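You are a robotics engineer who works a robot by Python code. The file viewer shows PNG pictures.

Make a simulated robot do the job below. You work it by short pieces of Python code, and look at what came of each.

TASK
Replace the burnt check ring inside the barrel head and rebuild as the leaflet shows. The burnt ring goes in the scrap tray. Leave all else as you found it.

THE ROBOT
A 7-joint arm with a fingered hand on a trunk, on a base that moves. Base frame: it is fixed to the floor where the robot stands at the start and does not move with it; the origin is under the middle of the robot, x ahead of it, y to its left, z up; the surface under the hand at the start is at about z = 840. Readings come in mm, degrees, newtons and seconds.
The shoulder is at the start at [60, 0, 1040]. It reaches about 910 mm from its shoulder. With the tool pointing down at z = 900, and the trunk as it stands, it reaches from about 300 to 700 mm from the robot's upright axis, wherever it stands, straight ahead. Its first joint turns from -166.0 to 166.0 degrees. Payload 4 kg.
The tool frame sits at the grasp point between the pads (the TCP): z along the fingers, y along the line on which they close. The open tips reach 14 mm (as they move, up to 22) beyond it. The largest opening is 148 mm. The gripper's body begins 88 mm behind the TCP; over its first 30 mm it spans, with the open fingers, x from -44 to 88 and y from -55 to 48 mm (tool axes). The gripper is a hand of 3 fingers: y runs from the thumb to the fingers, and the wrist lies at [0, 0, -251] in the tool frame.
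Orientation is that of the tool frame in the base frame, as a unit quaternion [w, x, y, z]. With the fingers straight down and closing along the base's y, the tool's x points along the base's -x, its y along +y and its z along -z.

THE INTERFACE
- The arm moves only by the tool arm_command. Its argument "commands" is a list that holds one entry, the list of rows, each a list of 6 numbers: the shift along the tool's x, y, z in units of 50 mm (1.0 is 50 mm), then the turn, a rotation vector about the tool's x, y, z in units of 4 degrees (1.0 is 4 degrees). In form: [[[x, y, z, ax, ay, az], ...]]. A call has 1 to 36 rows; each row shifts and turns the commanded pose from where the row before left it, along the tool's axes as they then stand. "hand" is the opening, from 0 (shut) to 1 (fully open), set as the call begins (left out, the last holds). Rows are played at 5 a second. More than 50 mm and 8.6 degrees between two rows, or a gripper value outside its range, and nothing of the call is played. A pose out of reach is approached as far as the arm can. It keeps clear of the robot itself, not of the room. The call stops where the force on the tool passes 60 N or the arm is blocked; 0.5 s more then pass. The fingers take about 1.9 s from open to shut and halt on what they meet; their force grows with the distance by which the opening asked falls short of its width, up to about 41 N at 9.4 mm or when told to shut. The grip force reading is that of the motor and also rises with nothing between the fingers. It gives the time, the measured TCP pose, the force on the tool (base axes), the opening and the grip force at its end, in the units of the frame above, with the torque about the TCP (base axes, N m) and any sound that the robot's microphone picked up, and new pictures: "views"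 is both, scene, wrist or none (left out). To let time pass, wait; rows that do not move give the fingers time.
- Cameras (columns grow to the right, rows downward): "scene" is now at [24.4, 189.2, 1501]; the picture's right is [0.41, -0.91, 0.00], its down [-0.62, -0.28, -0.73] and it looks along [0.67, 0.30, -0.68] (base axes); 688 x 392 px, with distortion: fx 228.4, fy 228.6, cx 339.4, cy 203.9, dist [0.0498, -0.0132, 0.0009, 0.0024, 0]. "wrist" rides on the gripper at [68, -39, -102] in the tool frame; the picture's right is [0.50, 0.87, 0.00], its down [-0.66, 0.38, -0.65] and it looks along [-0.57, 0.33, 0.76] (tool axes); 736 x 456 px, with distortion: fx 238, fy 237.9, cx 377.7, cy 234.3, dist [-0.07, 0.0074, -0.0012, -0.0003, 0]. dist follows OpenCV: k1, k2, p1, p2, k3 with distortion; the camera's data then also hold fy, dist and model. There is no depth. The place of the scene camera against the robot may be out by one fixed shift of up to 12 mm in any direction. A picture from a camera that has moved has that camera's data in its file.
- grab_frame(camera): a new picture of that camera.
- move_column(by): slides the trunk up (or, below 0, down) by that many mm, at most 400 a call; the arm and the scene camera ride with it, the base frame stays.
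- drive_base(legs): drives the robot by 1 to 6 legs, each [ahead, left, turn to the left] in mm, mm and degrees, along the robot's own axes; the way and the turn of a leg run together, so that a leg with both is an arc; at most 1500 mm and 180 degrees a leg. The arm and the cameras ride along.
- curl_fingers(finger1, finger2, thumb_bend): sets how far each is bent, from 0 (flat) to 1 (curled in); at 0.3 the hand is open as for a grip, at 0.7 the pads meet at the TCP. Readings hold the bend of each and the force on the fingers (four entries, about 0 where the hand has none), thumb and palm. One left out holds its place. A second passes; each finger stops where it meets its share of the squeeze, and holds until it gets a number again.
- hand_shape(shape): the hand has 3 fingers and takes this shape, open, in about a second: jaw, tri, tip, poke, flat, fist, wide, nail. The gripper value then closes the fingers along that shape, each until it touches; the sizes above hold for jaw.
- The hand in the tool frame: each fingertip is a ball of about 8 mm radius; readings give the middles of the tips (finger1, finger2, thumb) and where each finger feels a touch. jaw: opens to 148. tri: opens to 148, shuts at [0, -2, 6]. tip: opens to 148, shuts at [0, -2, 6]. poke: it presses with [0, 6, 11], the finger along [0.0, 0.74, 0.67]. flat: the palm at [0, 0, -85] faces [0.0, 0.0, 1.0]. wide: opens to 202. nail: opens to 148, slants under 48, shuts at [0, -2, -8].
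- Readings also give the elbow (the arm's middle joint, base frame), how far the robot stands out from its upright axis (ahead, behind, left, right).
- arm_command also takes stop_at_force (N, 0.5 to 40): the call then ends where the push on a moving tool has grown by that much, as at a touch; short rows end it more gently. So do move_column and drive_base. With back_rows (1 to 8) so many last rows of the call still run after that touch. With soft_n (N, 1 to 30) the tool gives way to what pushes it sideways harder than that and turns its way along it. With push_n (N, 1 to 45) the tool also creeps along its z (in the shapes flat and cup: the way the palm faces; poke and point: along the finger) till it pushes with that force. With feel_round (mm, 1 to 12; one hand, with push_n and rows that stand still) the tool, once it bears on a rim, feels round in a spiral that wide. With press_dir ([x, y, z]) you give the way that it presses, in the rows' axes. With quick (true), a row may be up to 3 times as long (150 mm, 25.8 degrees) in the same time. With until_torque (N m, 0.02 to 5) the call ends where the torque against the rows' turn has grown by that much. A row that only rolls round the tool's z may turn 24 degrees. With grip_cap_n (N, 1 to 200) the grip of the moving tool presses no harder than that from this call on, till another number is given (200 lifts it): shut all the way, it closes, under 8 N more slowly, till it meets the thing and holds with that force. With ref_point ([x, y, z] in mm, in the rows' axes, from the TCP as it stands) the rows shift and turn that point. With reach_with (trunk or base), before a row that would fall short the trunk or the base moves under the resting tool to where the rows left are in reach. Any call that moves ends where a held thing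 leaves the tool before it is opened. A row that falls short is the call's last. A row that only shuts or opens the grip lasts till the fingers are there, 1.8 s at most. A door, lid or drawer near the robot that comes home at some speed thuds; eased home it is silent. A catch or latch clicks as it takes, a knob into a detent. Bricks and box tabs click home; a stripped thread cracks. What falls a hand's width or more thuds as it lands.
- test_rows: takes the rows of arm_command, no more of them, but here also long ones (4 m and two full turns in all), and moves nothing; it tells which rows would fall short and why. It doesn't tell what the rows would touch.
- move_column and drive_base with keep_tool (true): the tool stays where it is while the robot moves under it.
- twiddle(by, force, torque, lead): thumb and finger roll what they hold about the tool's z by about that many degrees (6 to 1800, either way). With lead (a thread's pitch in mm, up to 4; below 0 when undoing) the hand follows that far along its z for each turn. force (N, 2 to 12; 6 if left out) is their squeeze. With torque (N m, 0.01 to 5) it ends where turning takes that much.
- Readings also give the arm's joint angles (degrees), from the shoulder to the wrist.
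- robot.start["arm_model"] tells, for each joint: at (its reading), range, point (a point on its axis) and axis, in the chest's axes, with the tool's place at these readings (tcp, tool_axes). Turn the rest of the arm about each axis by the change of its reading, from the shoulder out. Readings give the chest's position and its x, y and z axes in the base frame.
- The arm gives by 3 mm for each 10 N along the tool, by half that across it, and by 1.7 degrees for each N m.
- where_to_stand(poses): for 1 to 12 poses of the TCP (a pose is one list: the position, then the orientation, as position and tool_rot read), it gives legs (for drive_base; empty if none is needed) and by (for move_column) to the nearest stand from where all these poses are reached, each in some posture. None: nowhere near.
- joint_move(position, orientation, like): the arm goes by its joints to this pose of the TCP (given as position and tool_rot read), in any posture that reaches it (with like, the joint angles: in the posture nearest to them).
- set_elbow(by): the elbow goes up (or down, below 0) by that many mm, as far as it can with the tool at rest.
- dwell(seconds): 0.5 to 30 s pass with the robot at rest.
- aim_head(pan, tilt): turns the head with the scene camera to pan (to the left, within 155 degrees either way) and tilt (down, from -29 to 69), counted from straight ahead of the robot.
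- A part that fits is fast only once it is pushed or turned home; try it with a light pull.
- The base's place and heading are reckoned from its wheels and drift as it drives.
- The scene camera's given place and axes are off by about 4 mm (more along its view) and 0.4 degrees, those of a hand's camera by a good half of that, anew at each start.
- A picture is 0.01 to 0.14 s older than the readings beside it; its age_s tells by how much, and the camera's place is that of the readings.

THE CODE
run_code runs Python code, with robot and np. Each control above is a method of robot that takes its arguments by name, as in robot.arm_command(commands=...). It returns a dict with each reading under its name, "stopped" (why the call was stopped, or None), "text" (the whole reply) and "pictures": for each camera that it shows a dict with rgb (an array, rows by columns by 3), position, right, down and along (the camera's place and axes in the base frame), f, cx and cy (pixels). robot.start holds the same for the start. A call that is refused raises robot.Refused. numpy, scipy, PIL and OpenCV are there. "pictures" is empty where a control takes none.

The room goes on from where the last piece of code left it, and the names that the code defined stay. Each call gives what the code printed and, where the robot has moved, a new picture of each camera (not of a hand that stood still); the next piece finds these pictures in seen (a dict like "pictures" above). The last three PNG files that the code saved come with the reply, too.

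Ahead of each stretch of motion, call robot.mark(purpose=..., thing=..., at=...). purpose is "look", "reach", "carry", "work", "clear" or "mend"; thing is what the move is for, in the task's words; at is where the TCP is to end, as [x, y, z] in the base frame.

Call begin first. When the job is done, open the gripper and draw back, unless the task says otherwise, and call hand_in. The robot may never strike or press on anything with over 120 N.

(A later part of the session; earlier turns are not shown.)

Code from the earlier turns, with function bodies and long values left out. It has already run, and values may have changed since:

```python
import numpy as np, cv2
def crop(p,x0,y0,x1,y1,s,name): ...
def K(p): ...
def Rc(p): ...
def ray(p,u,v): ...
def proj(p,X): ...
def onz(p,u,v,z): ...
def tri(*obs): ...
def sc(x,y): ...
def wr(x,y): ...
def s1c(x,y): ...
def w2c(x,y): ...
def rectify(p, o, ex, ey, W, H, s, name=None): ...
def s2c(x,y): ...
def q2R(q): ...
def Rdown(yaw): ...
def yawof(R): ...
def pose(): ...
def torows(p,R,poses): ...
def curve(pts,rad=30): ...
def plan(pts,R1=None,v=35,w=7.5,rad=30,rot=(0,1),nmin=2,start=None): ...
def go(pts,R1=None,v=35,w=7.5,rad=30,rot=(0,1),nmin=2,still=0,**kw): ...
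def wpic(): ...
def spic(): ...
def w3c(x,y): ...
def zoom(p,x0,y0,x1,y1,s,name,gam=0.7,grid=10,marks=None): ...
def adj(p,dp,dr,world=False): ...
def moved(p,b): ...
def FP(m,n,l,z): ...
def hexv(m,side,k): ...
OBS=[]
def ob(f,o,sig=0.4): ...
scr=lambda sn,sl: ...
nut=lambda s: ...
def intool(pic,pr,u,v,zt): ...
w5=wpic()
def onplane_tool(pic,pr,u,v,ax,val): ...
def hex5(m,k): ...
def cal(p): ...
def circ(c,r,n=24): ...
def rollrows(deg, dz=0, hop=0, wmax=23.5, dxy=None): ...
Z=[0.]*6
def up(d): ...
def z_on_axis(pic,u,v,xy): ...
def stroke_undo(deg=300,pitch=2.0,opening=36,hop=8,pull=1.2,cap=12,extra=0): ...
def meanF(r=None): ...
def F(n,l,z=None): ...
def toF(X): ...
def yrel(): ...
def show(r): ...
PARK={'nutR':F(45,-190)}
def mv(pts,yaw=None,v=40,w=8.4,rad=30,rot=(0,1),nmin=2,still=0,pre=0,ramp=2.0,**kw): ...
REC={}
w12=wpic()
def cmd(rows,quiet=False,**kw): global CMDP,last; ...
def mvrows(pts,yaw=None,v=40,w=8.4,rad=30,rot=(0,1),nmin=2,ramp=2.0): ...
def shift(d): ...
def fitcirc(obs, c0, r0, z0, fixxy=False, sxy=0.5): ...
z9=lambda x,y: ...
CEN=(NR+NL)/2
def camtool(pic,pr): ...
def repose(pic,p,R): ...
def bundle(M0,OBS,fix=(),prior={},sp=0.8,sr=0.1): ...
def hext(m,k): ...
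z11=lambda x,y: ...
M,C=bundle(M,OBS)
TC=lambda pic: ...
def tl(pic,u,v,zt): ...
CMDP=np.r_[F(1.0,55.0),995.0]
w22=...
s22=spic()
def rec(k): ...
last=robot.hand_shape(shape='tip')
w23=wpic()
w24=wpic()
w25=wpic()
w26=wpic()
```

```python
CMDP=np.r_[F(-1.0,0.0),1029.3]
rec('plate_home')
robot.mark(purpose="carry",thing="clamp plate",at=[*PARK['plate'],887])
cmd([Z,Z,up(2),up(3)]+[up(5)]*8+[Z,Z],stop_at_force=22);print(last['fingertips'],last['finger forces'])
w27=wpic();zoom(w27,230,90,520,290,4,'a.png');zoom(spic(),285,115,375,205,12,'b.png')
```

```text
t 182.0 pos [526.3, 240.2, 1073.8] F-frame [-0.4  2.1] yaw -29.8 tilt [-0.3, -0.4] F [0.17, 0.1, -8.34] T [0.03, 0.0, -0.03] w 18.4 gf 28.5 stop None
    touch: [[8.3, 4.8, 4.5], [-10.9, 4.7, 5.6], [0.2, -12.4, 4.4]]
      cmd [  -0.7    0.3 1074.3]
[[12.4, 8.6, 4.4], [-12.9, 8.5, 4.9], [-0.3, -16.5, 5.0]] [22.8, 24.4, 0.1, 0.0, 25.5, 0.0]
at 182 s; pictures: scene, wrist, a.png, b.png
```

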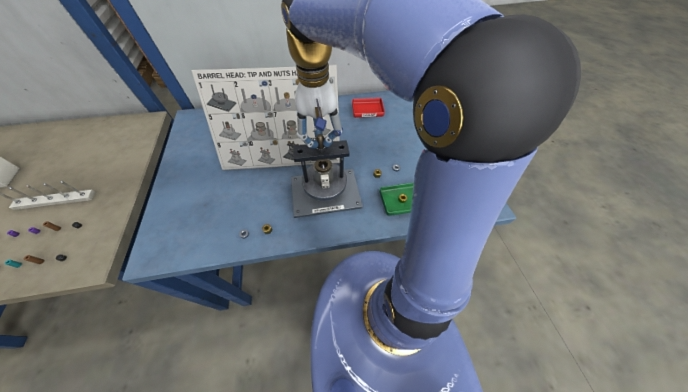

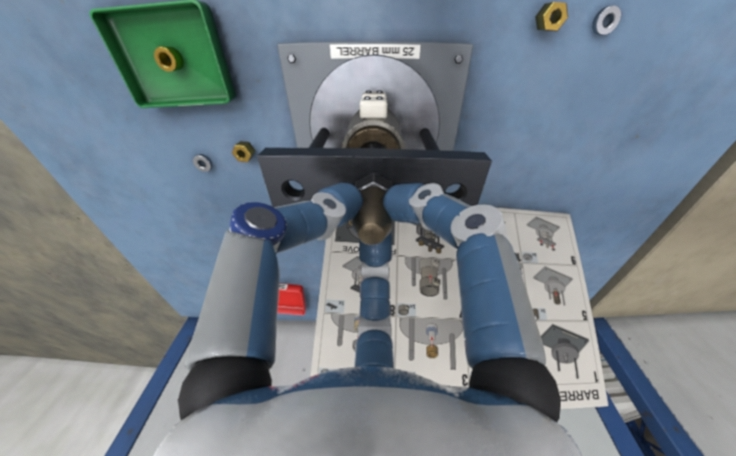

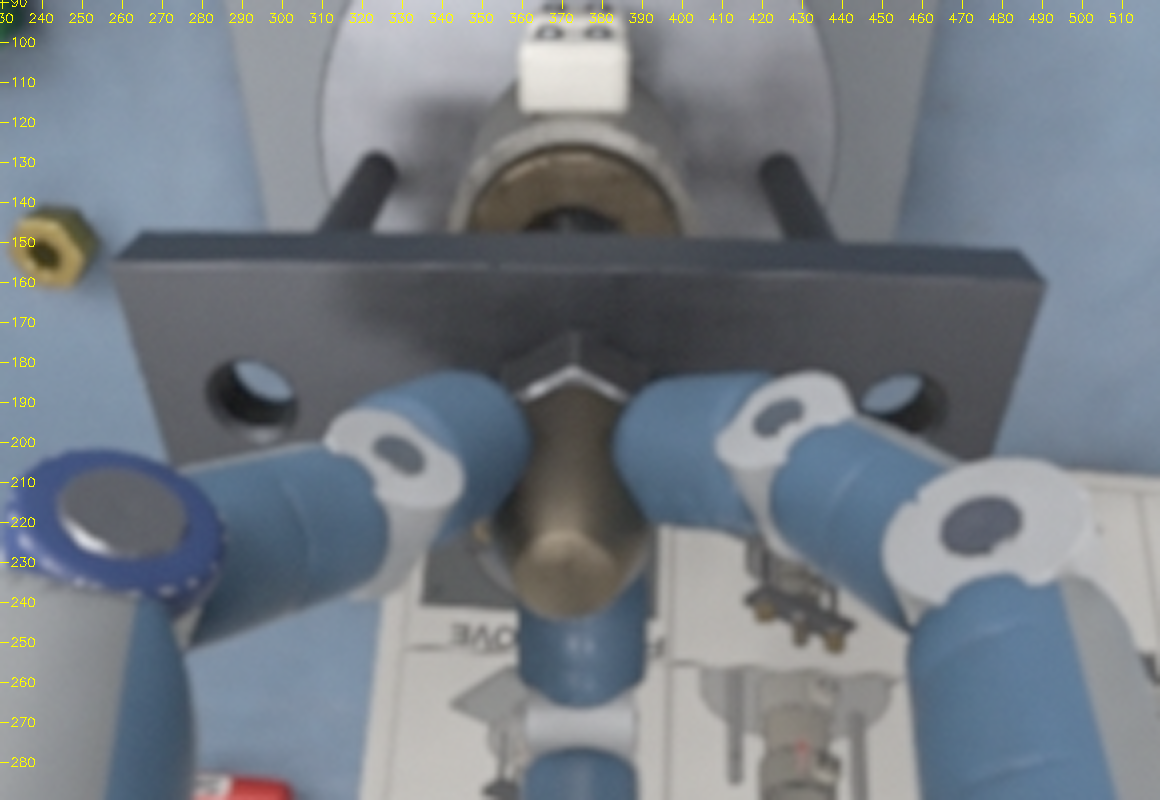

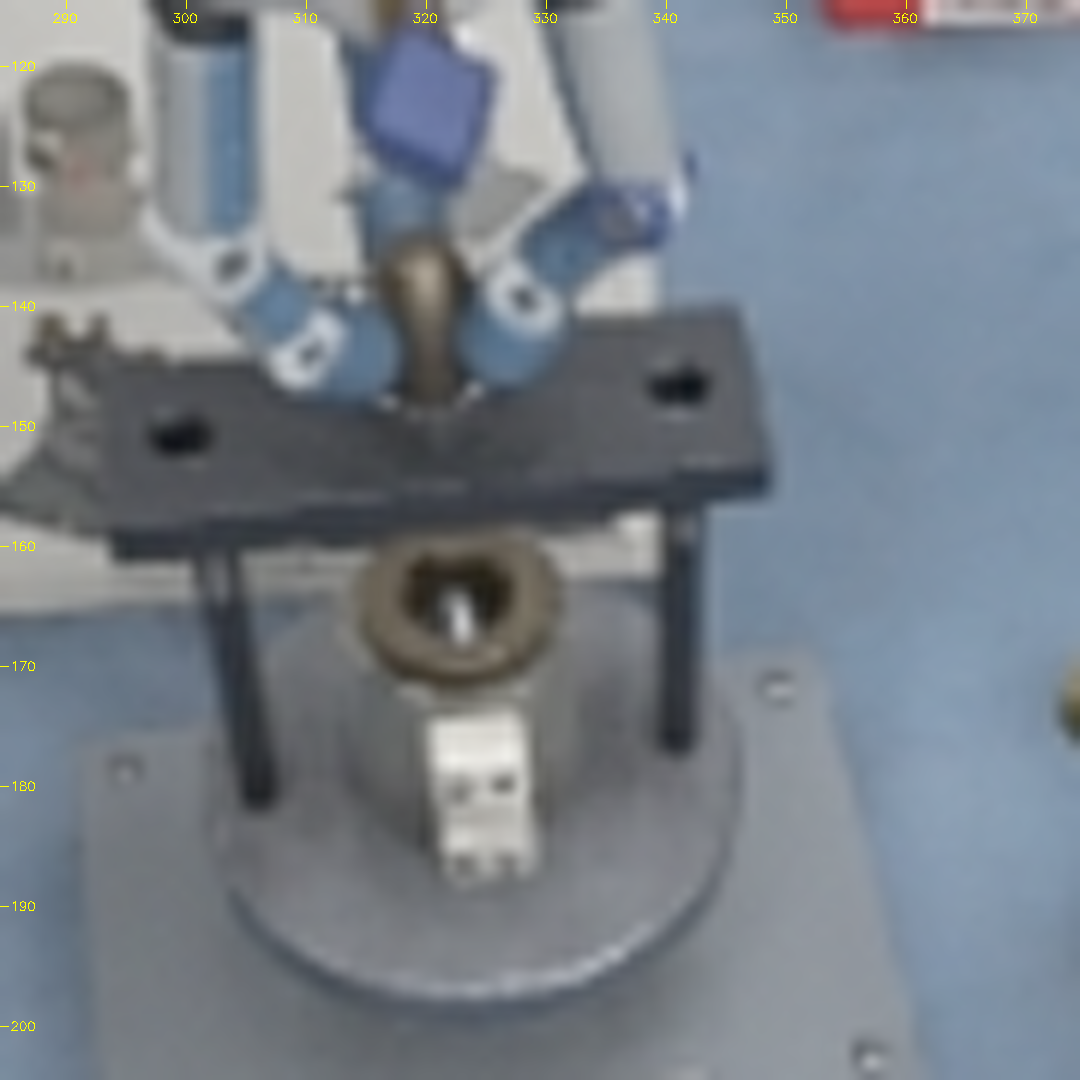

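```python
mv([F(10,-120,1085),F(150,-235,1060),F(150,-235,897)],yaw=-30,rad=70,v=26,ramp=3.5,still=1)
if not last['stopped']:
    w28=wpic()
    cmd([up(-2.5)]*7,stop_at_force=9)
    w29=wpic();zoom(w29,230,90,520,290,4,'a.png')
zoom(spic(),285,135,375,225,12,'b.png')
```

```text
t 187.2 pos [741.4, 58.6, 897.0] F-frame [ 150.9 -235.2] yaw -29.8 tilt [0.2, 0.1] F [-0.8, 0.3, -9.4] T [0.03, 0.0, 0.0] w 18.4 gf 28.0 stop None
    touch: [[8.5, 5.1, 4.4], [-10.8, 5.0, 5.2], [-0.3, -11.2, 4.5]]
      cmd [ 150. -235.  897.]
t 189.2 pos [741.6, 59.1, 886.9] F-frame [ 151.3 -234.8] yaw -29.8 tilt [0.1, 0.1] F [0.2, -0.8, -6.8] T [-0.01, -0.02, -0.02] w 18.8 gf 27.7 stop stopped in row 7: the force on the tool changed by as much as was asked; the commanded pose now lies on the row's line, as far along as the tool got
    touch: [[8.4, 4.5, 5.7], [-9.8, 5.1, 4.9], [-0.1, -11.5, 5.6]]
    stopped in row 7: the force on the tool changed by as much as was asked; the commanded pose now lies on the row's line, as far along as the tool got
      cmd [ 150.  -235.   886.9]
at 189 s; pictures: scene, wrist, a.png, b.png
```

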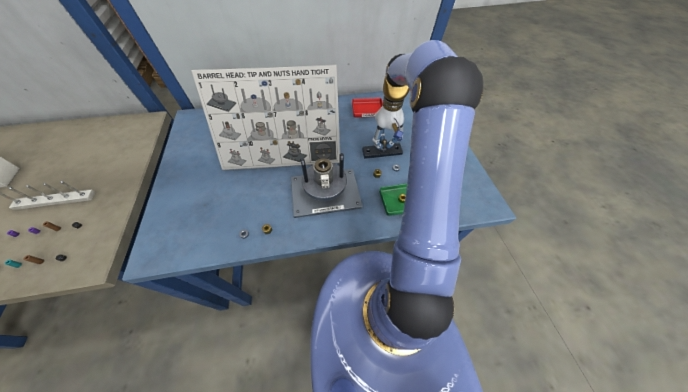

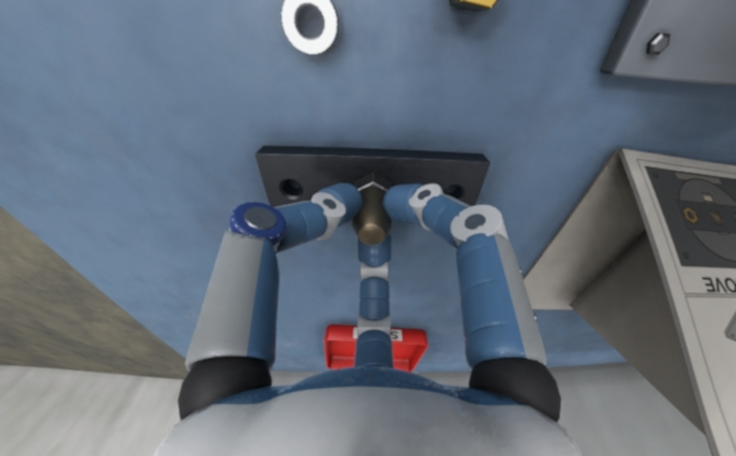

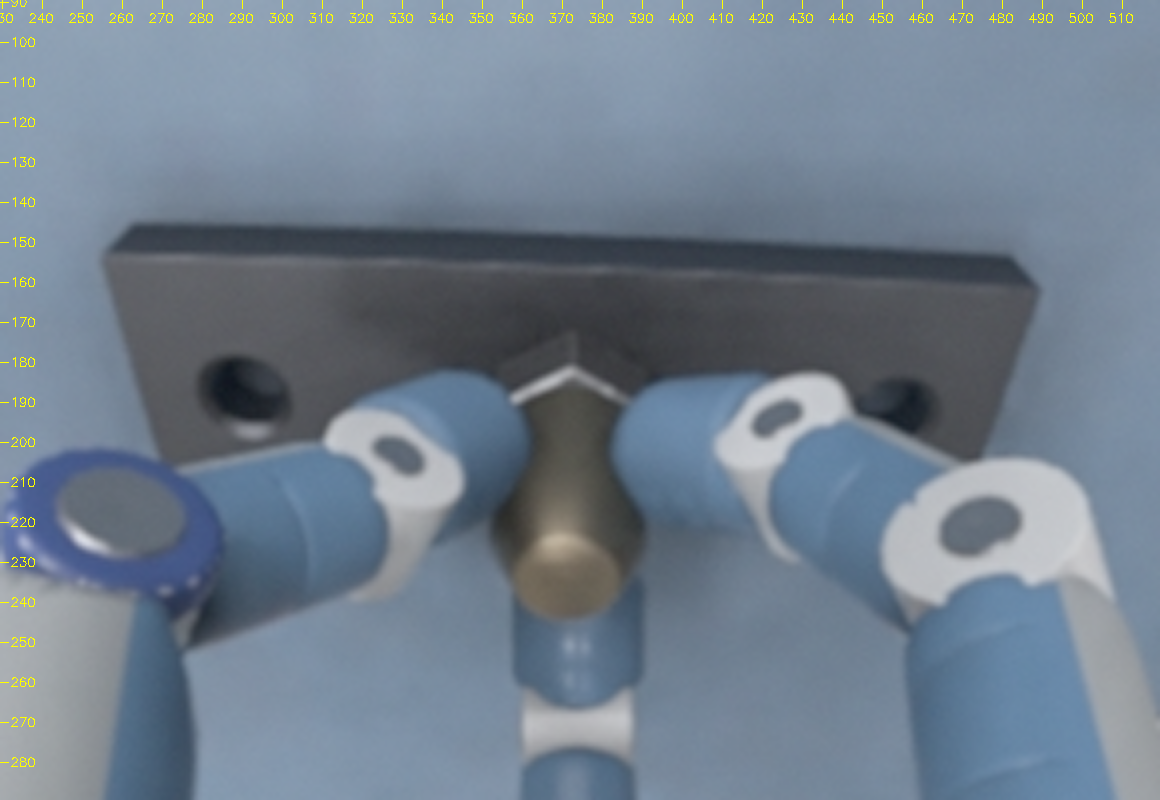

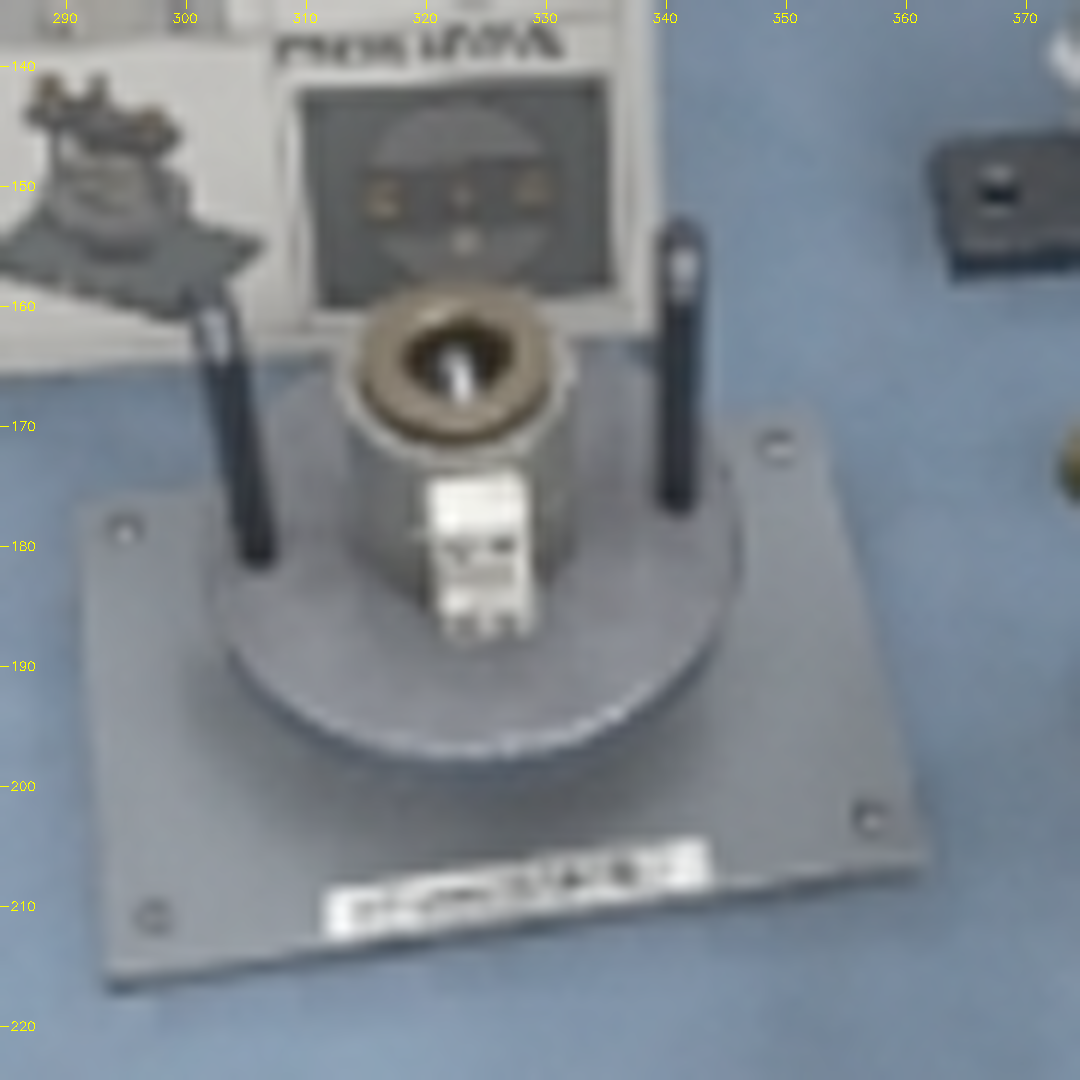

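```python
cmd([up(-1.5),Z]);rec('plate_park')
robot.mark(purpose="clear",thing="clamp plate",at=[*F(150,-235),930])
cmd([Z,Z,up(5),up(12)],hand=36/148)
w30=wpic();REC['plate_park']['pic2']=w30;REC['plate_park']['cmd2']=CMDP.copy()
robot.mark(purpose="reach",thing="upper heater band",at=[*CEN,970])
mv([F(150,-235,1000),F(40,-130,1060),F(0,0,1060),F(0,0,1030)],yaw=-30,rad=40,v=34,hand=72/148,still=1)
print(last['fingertips'])
w31=wpic();zc=zoom(w31,270,90,480,270,6,'a.png')
```

```text
t 189.6 pos [741.2, 59.1, 886.7] F-frame [ 150.9 -234.7] yaw -29.8 tilt [0.2, 0.1] F [1.0, 0.7, -2.4] T [-0.04, -0.01, -0.01] w 18.8 gf 27.7 stop None
    touch: [[7.5, 4.5, 4.4], [-10.2, 5.6, 5.5], [0.1, -11.7, 5.1]]
      cmd [ 150.  -235.   885.4]
t 192.1 pos [741.4, 58.0, 902.1] F-frame [ 150.7 -235.8] yaw -29.8 tilt [0.2, 0.1] F [0.8, -0.6, -0.1] T [-0.03, 0.0, -0.03] w 36.6 gf 0.1 stop None
      cmd [ 150.2 -235.2  902.3]
t 196.1 pos [529.4, 239.0, 1027.5] F-frame [2.2 0.1] yaw -30.3 tilt [0.0, 0.1] F [-0.7, -0.5, 0.3] T [-0.02, 0.01, -0.02] w 71.9 gf 0.0 stop None
      cmd [   0.5    0.  1029.4]
[[37.8, 22.1, 4.9], [-38.5, 22.2, 5.7], [-0.3, -43.3, 6.6]]
at 196 s; pictures: scene, wrist, a.png
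```

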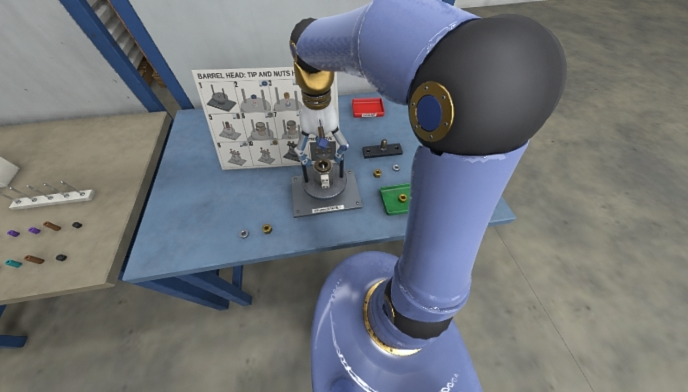

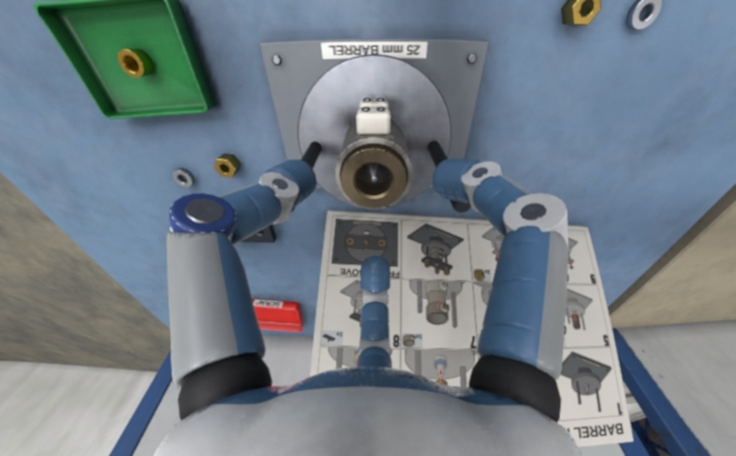

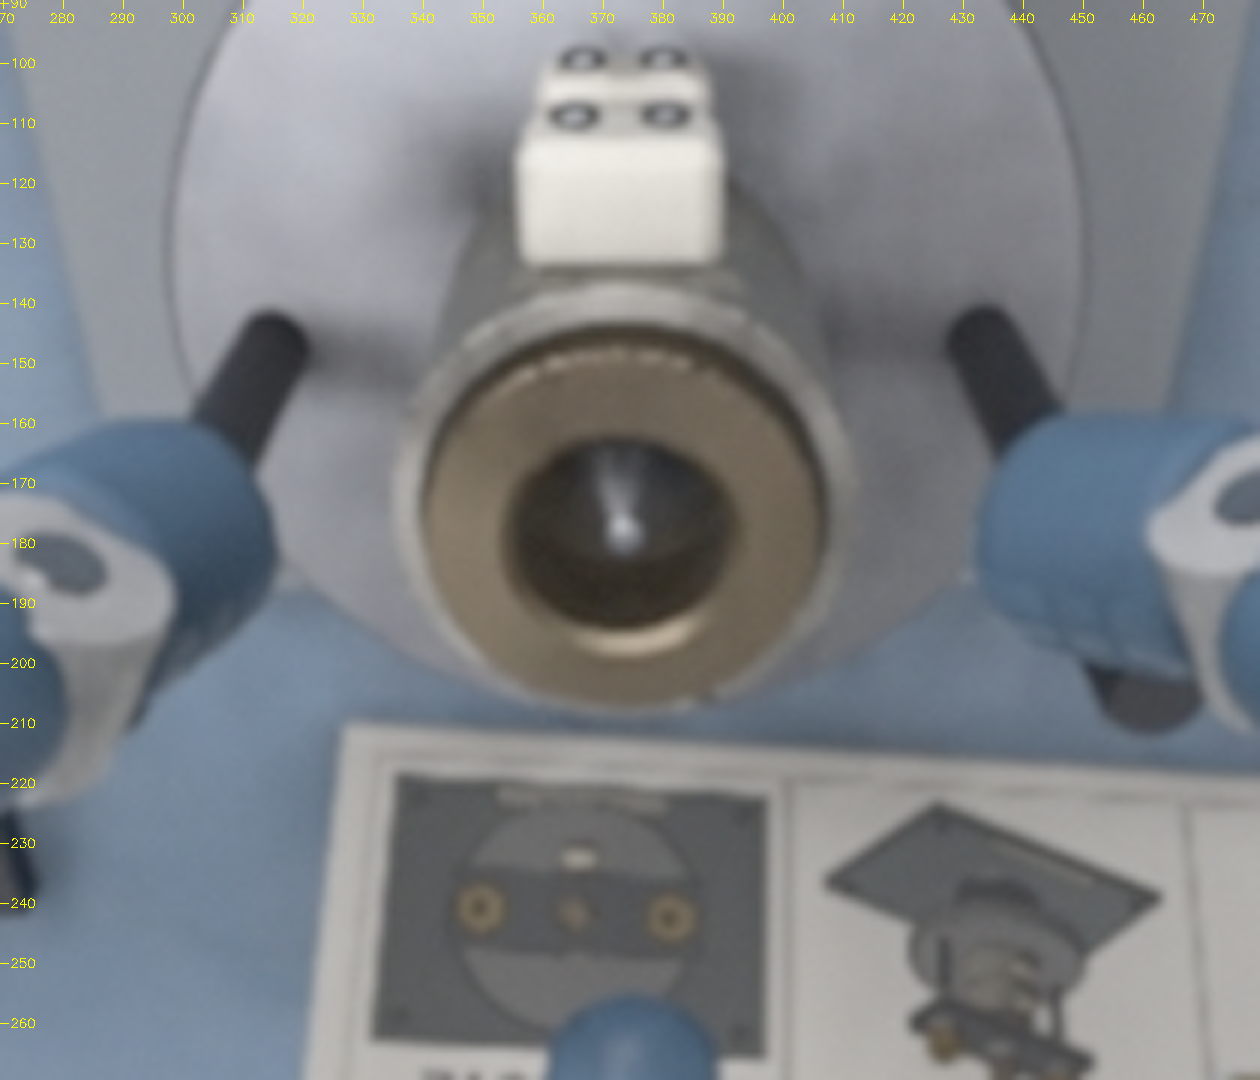

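```python
M,C=bundle(M,OBS,prior={'zp':(995.0,0.5)})
def best(pic):
    return repose(pic,CMDP,pose()[1])
w31b=best(w31)
Zc=lambda x,y:(w31b,)+zc(x,y)[1:]
def fc(name,pts,r0,z0,c=None,sxy=0.7,Zf=None):
    x,e=fitcirc([(Zf or Zc)(*p) for p in pts],CEN if c is None else c,r0,z0,True,sxy);print(name,'F',toF(x[:3]),'r %.1f'%x[3],e);return x
fc('barrel top',[(422,530),(460,420),(540,365),(625,348),(720,372),(795,440),(826,530),(790,640),(700,698),(625,708),(520,690),(450,625)],23,982)
fc('bore',[(502,540),(540,462),(620,436),(700,462),(740,535),(700,620),(620,650),(540,620)],12,982)
fc('band top',[(392,510),(415,410),(490,325),(620,283),(750,322),(830,410),(857,510),(835,610),(415,610)],27,975)
fc('disc top',[(168,250),(185,110),(235,5),(180,380),(1085,250),(1068,110),(1020,5),(1070,380),(420,665),(850,650)],72,912)
for p in [(272,345),(985,340)]:
    for l in (-54.2,54.2): print(z_on_axis(w31b,*zc(*p)[1:],F(0,l)),end=' ')
print()
print('tip apex',z_on_axis(w31b,*zc(622,530)[1:],CEN))
sx=lambda x,y:(s22,285+(x+.5)/12-.5,135+(y+.5)/12-.5)
print('upper screw',tri((cal(w31b),)+zc(573,116)[1:],(cal(s22),)+sx(503,545)[1:]),'lower',tri((cal(w31b),)+zc(582,60)[1:],(cal(s22),)+sx(508,622)[1:]))
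zoom(w5,250,100,420,230,7,'a.png');zoom(w22,560,250,736,456,5,'b.png');zoom(w12,380,90,500,220,8,'c.png')
```

```text
{'cx': (527.6, 0.4), 'cy': (238.5, 0.5), 'th': (17.2, 0.2), 'a': (54.2, 0.3), 'zn': (1021.2, 0.7), 'zp': (995.0, 0.5), 'pl': (71.3, 0.4), 'pw': (24.0, 0.2), 'pt': (12.7, 0.7), 'rn': (14.1, 0.1), 'sl': (95.0, 0.5), 'sw': (65.0, 0.4), 'zs': (852.9, 1.2), 'hr': (0.3, 0.4), 'hl': (1.3, 0.5), 'gx': (531.6, 1.2), 'gy': (-14.3, 1.2), 'gz': (857.8, 2.9), 'dzn': (0.1, 0.5), 'h5': (110.2, 0.6), 'zw': (1002.1, 1.5), 'zt': (-5.0, 1.1)}
wrist [1.17, -0.13, -4.08, -0.05, 0.07, -0.02] [0.41, 0.68, 1.11, 0.11, 0.13, 0.14] scene [-1.8  4.2 -4.2 -0.9  1.1  1.6 -0.1 -0.  -0.1] base [-1.9  3.4  0.3]
rms 0.7276122697847934 bad []
barrel top F [ -0.1  -1.5 982.9] r 23.6 1.11
bore F [ -0.1  -1.8 983.1] r 13.9 0.89
band top F [ -0.2  -1.4 978.1] r 28.2 1.46
disc top F [ -0.3  -1.8 915.4] r 70.1 1.76
(np.float64(919.9), 1.6) (np.float64(1056.8), 89.9) (np.float64(1047.9), 90.4) (np.float64(915.7), 0.8) 
tip apex (np.float64(978.8), 1.7)
upper screw (array([489.4, 220. , 960. ]), [0.6, 0.6]) lower (array([489.5, 220.1, 929.2]), [0.7, 0.7])
at 196 s; pictures: a.png, b.png, c.png
```

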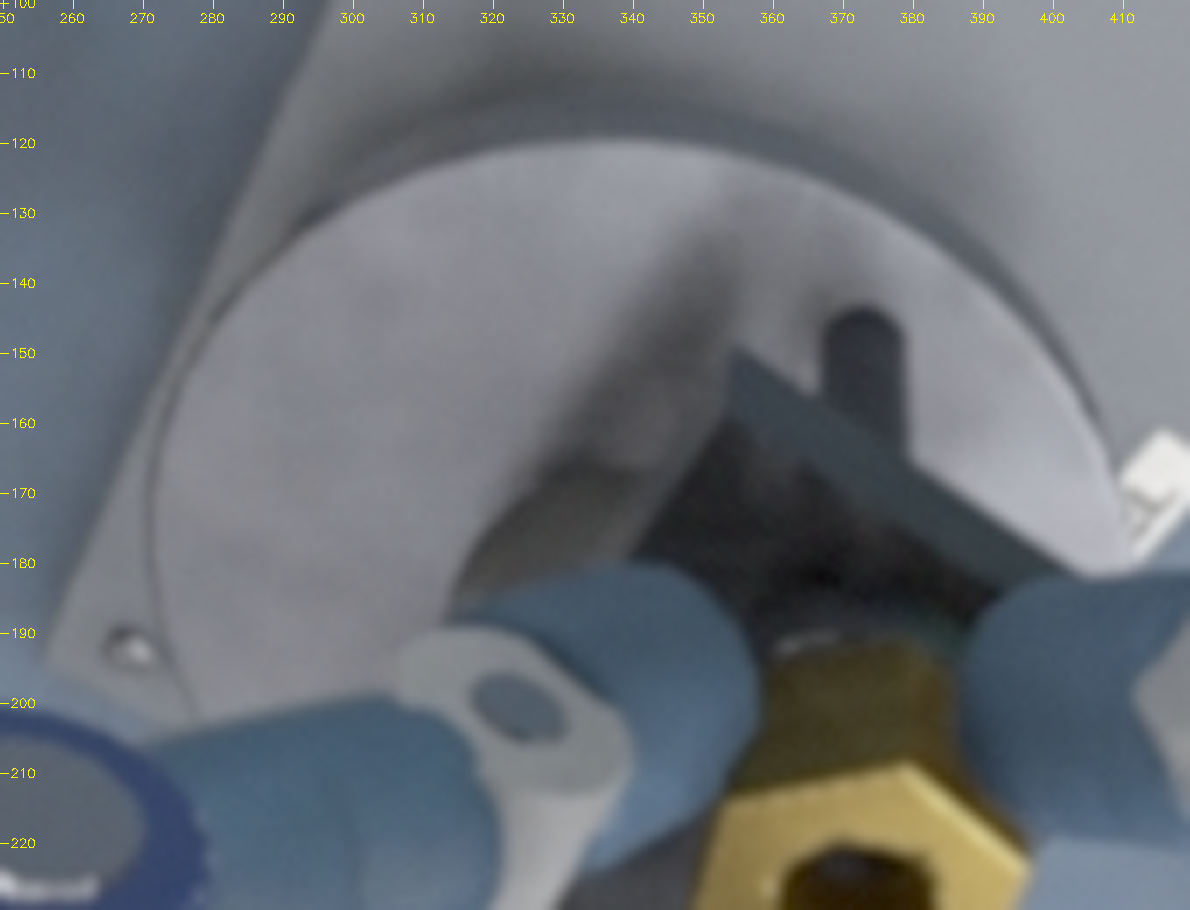

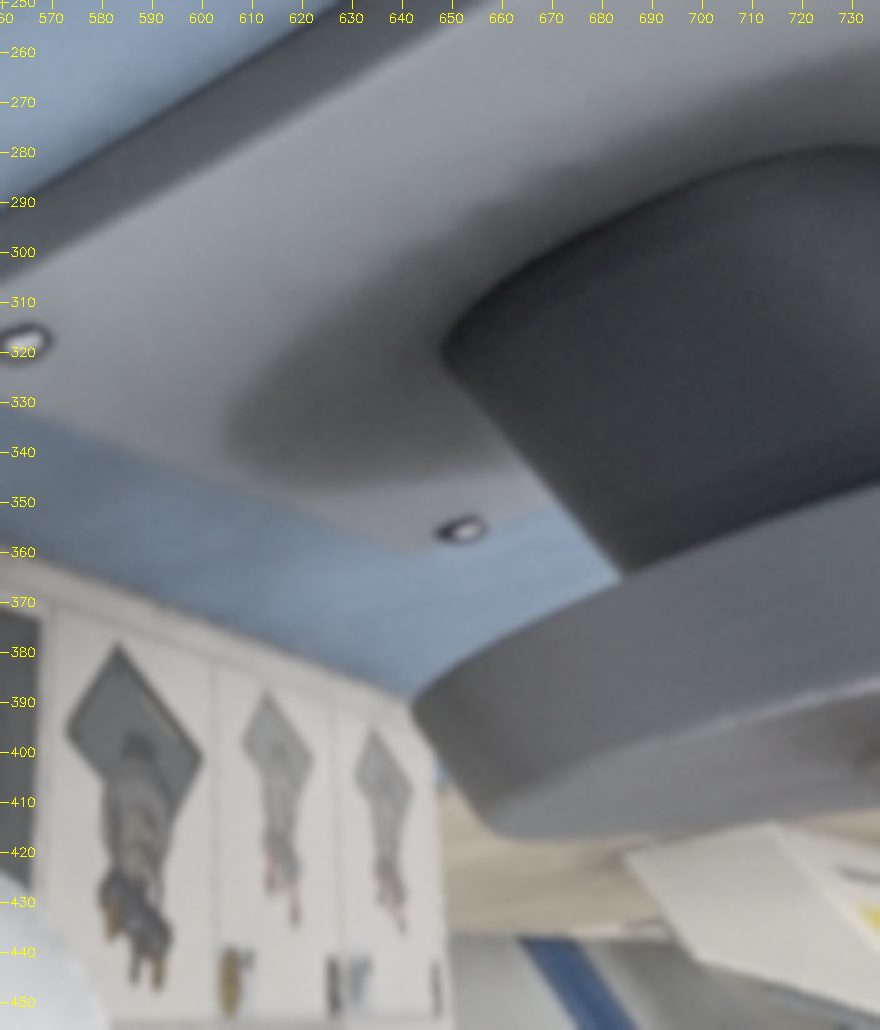

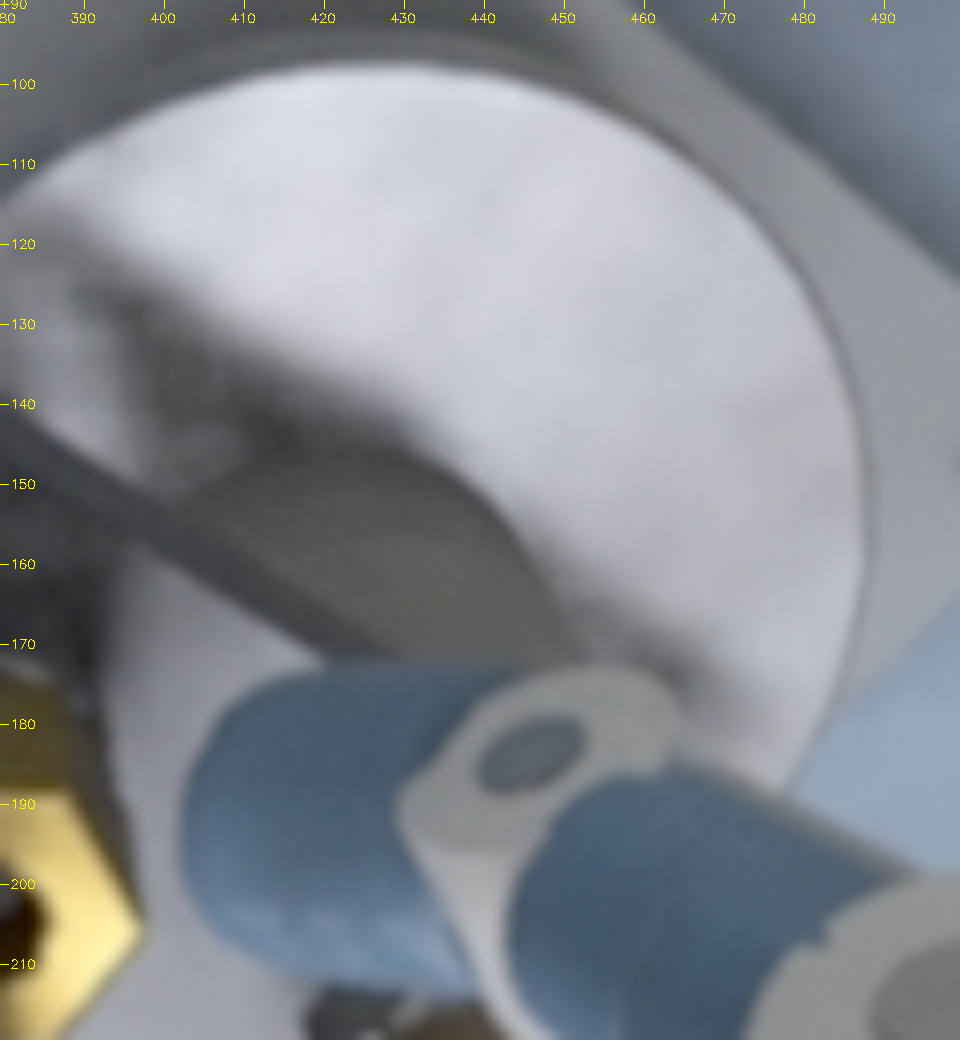

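```python
mv([F(0,-0.7,968)],yaw=-30,v=22)
cmd([Z,Z],hand=0,grip_cap_n=15);print(last['fingertips'],last['finger forces'])
rec('band2_home')
PARK['band2']=F(-20,300)
robot.mark(purpose="carry",thing="upper heater band",at=[*PARK['band2'],862])
cmd([up(2),up(4)]+[up(5)]*8+[Z],stop_at_force=10);print(last['fingertips'],last['finger forces'])
w32=wpic();zoom(w32,270,90,480,290,5,'a.png');zoom(spic(),285,115,375,205,12,'b.png')
```

```text
t 197.5 pos [527.7, 240.2, 967.8] F-frame [0.9 1.7] yaw -29.8 tilt [-0.2, 0.1] F [0.7, -0.5, 0.0] T [-0.03, -0.01, -0.01] w 71.9 gf 0.1 stop None
      cmd [  0.2  -0.1 968. ]
t 199.0 pos [527.8, 240.3, 967.9] F-frame [1.  1.8] yaw -29.8 tilt [-0.2, 0.1] F [0.0, -0.01, 0.08] T [-0.01, -0.01, 0.02] w 53.2 gf 15.2 stop None
    touch: [[23.3, 10.9, 5.0], [-24.1, 13.3, 5.2], [-1.9, -30.9, 5.2]]
      cmd [  0.4   0.4 967.9]
[[27.4, 16.0, 4.6], [-26.8, 17.1, 4.6], [-0.3, -35.5, 6.5]] [11.0, 11.4, 0.0, 0.1, 12.3, 0.1]
t 201.4 pos [528.7, 238.8, 1014.0] F-frame [1.4 0.1] yaw -29.8 tilt [-0.1, 0.1] F [0.0, -0.7, -1.4] T [0.03, -0.04, -0.02] w 53.0 gf 15.3 stop None
    touch: [[23.5, 12.8, 5.3], [-24.8, 13.4, 4.5], [-0.8, -30.3, 4.9]]
      cmd [   0.8    0.2 1014. ]
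[[27.4, 16.0, 4.6], [-27.1, 16.0, 5.3], [-0.3, -35.5, 6.5]] [11.2, 12.6, 0.0, 0.0, 13.6, 0.0]
at 201 s; pictures: scene, wrist, a.png, b.png
```

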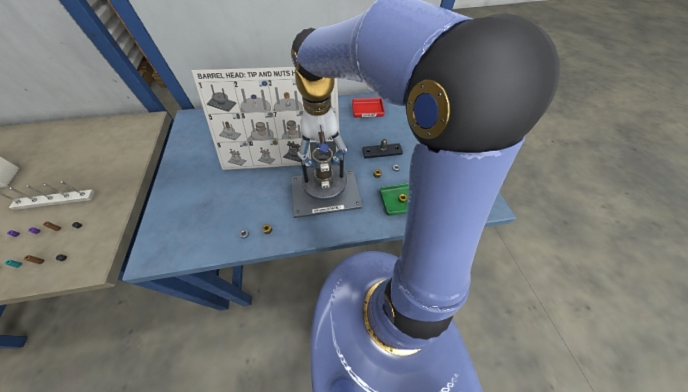

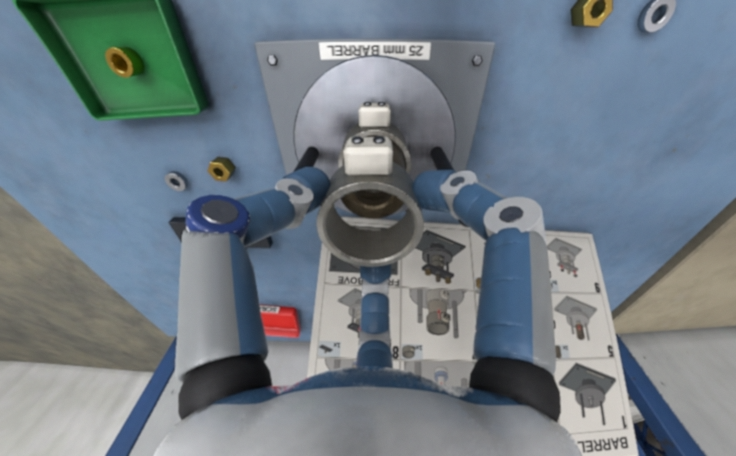

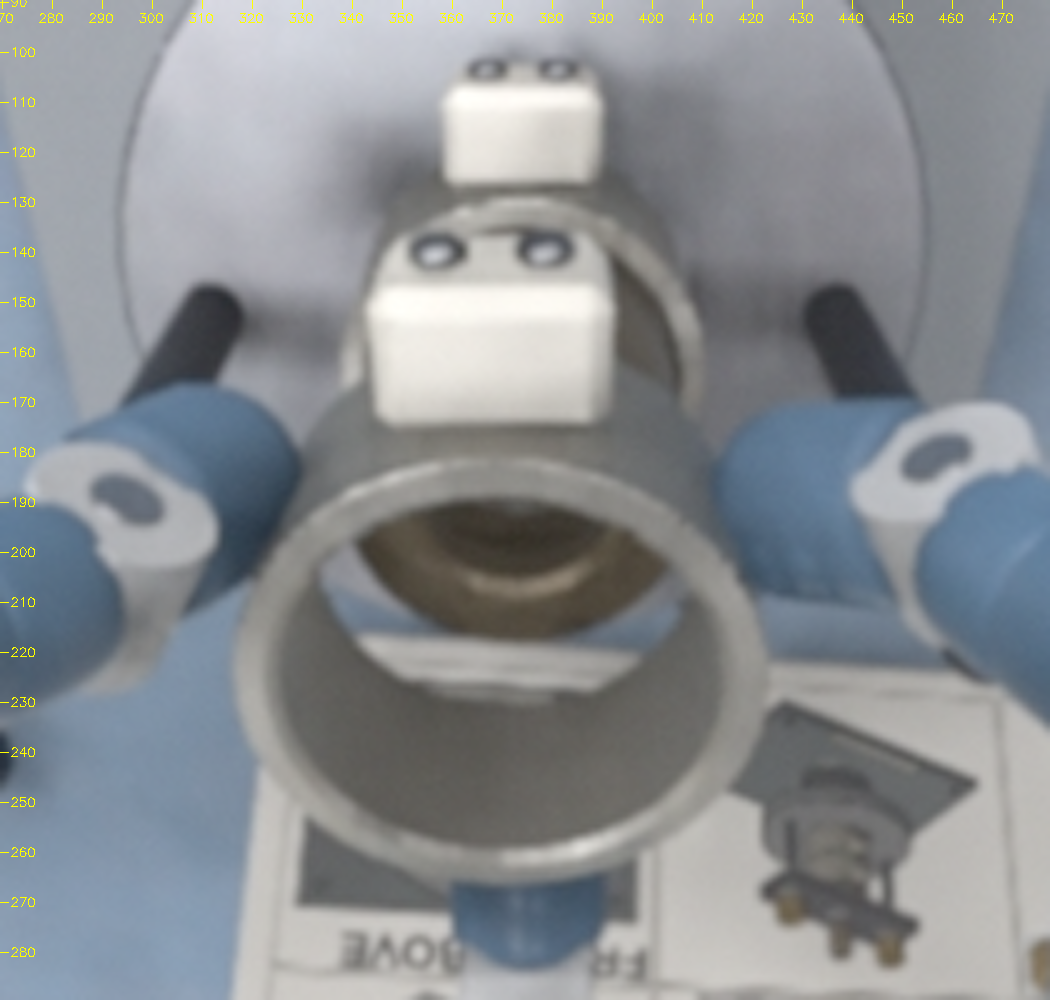

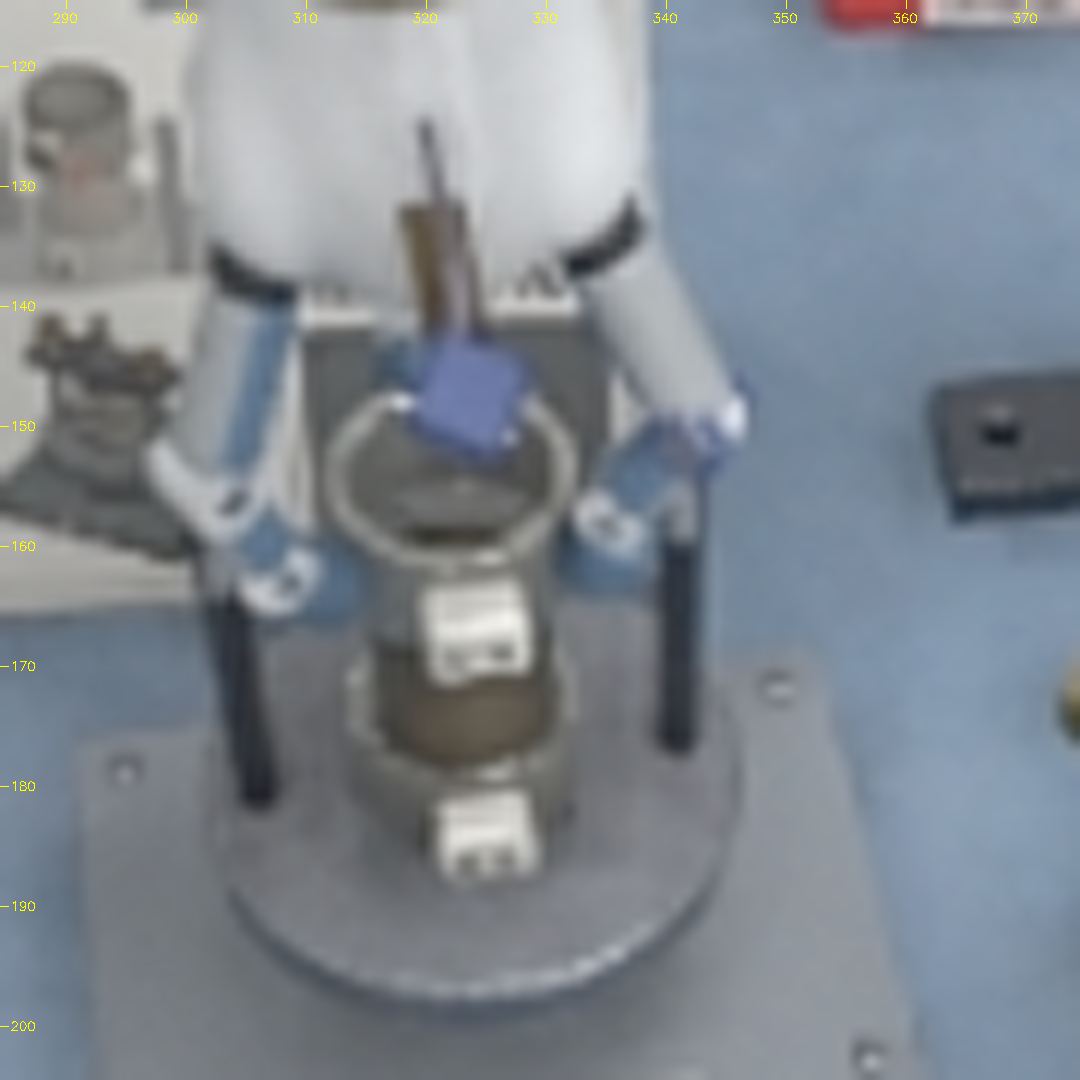

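```python
mv([F(0,0,1062),F(-10,150,1062),F(-20,300,1000),F(-20,300,871)],yaw=-30,rad=35,v=36)
cmd([up(-2.5)]*7,stop_at_force=3)
rec('band2_park')
zoom(REC['band2_park']['pic'],270,90,480,290,5,'a.png')
```

```text
t 205.0 pos [419.6, 517.4, 871.7] F-frame [-19.9 298.5] yaw -29.8 tilt [-0.1, 0.0] F [-0.6, 0.1, -0.8] T [0.0, 0.0, -0.03] w 53.3 gf 15.1 stop None
    touch: [[23.0, 11.5, 5.0], [-23.7, 13.4, 5.4], [-0.6, -31.1, 4.7]]
      cmd [-20.  299.6 871.2]
t 206.8 pos [418.8, 518.2, 861.3] F-frame [-20.4 299.5] yaw -29.8 tilt [-0.1, 0.0] F [-0.9, -0.4, -1.1] T [0.01, -0.01, 0.0] w 53.6 gf 14.7 stop stopped in row 7: the force on the tool changed by as much as was asked; the commanded pose now lies on the row's line, as far along as the tool got
    touch: [[22.0, 12.1, 4.6], [-25.0, 11.7, 4.9], [-0.7, -30.8, 4.1]]
    stopped in row 7: the force on the tool changed by as much as was asked; the commanded pose now lies on the row's line, as far along as the tool got
      cmd [-20.  299.6 861.3]
at 207 s; pictures: scene, wrist, a.png
```

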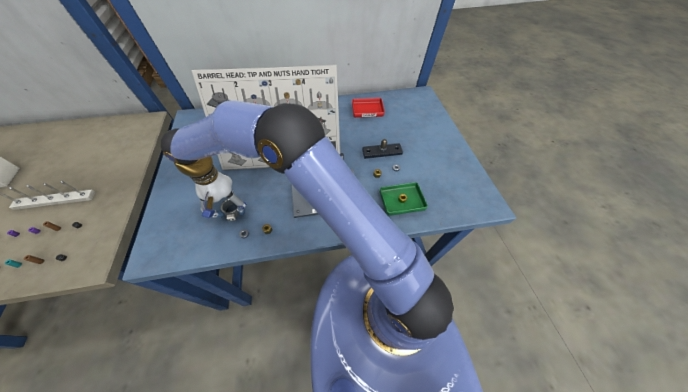

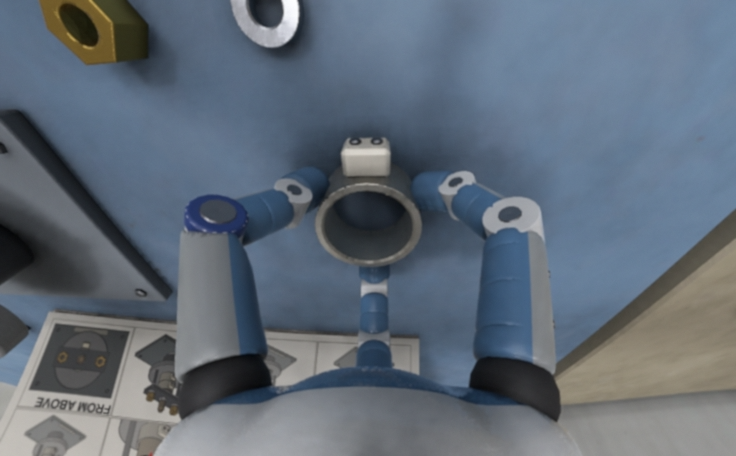

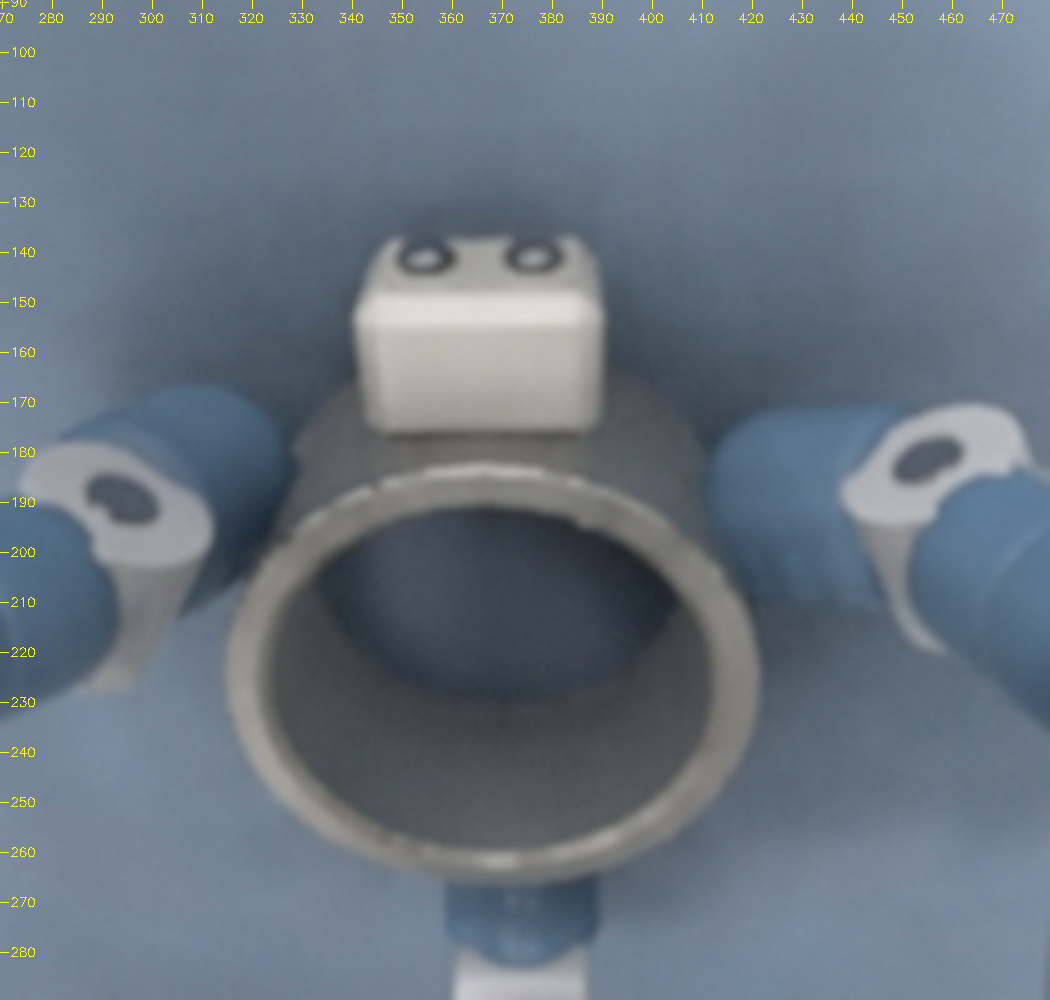

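```python
robot.mark(purpose="clear",thing="upper heater band",at=[*F(-20,300),900])
cmd([Z,Z,up(6),up(16)],hand=72/148)
robot.mark(purpose="reach",thing="lower heater band",at=[*CEN,938])
mv([F(-20,300,990),F(-10,150,1055),F(0,0.5,1055),F(0,0.5,1000)],yaw=-30,rad=35,v=38)
w33=wpic();zoom(w33,270,90,480,290,5,'a.png',marks=proj(TC(w33),circ([0,-2,CMDP[2]-946.5],28.2)))
mv([F(0,0.5,938)],yaw=-30,v=20)
cmd([Z,Z],hand=0,grip_cap_n=15);print(last['fingertips'],last['finger forces'])
rec('band1_home')
zoom(REC['band1_home']['pic'],270,110,480,330,5,'b.png')
```

```text
t 208.9 pos [420.3, 519.4, 881.4] F-frame [-18.6 300.2] yaw -29.8 tilt [-0.1, 0.1] F [0.0, -0.4, -0.1] T [0.04, 0.01, -0.01] w 72.0 gf 0.1 stop None
      cmd [-19.6 299.8 882.8]
t 212.2 pos [528.3, 237.4, 1002.5] F-frame [ 0.6 -1.1] yaw -30.0 tilt [0.2, -0.1] F [0.7, 0.0, 0.7] T [0.0, 0.01, 0.0] w 72.0 gf 0.1 stop None
      cmd [   0.2    0.1 1000.6]
t 213.9 pos [527.4, 237.1, 938.1] F-frame [-0.3 -1.2] yaw -30.0 tilt [0.2, -0.1] F [-0.3, -0.6, -0.2] T [0.0, -0.01, 0.02] w 72.0 gf 0.0 stop None
      cmd [ -0.1   0.1 938. ]
t 215.4 pos [527.3, 237.0, 937.9] F-frame [-0.4 -1.2] yaw -30.0 tilt [0.2, -0.1] F [0.0, 0.02, 0.0] T [0.01, 0.0, 0.01] w 50.7 gf 15.2 stop None
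    touch: [[25.1, 14.9, 5.8], [-24.6, 15.5, 6.0], [0.4, -26.6, 4.9]]
      cmd [ -0.2  -0.2 938. ]
[[29.4, 17.3, 5.9], [-29.7, 17.2, 6.3], [0.0, -32.5, 4.3]] [12.4, 12.4, 0.1, 0.0, 12.4, 0.1]
at 215 s; pictures: scene, wrist, a.png, b.png
```

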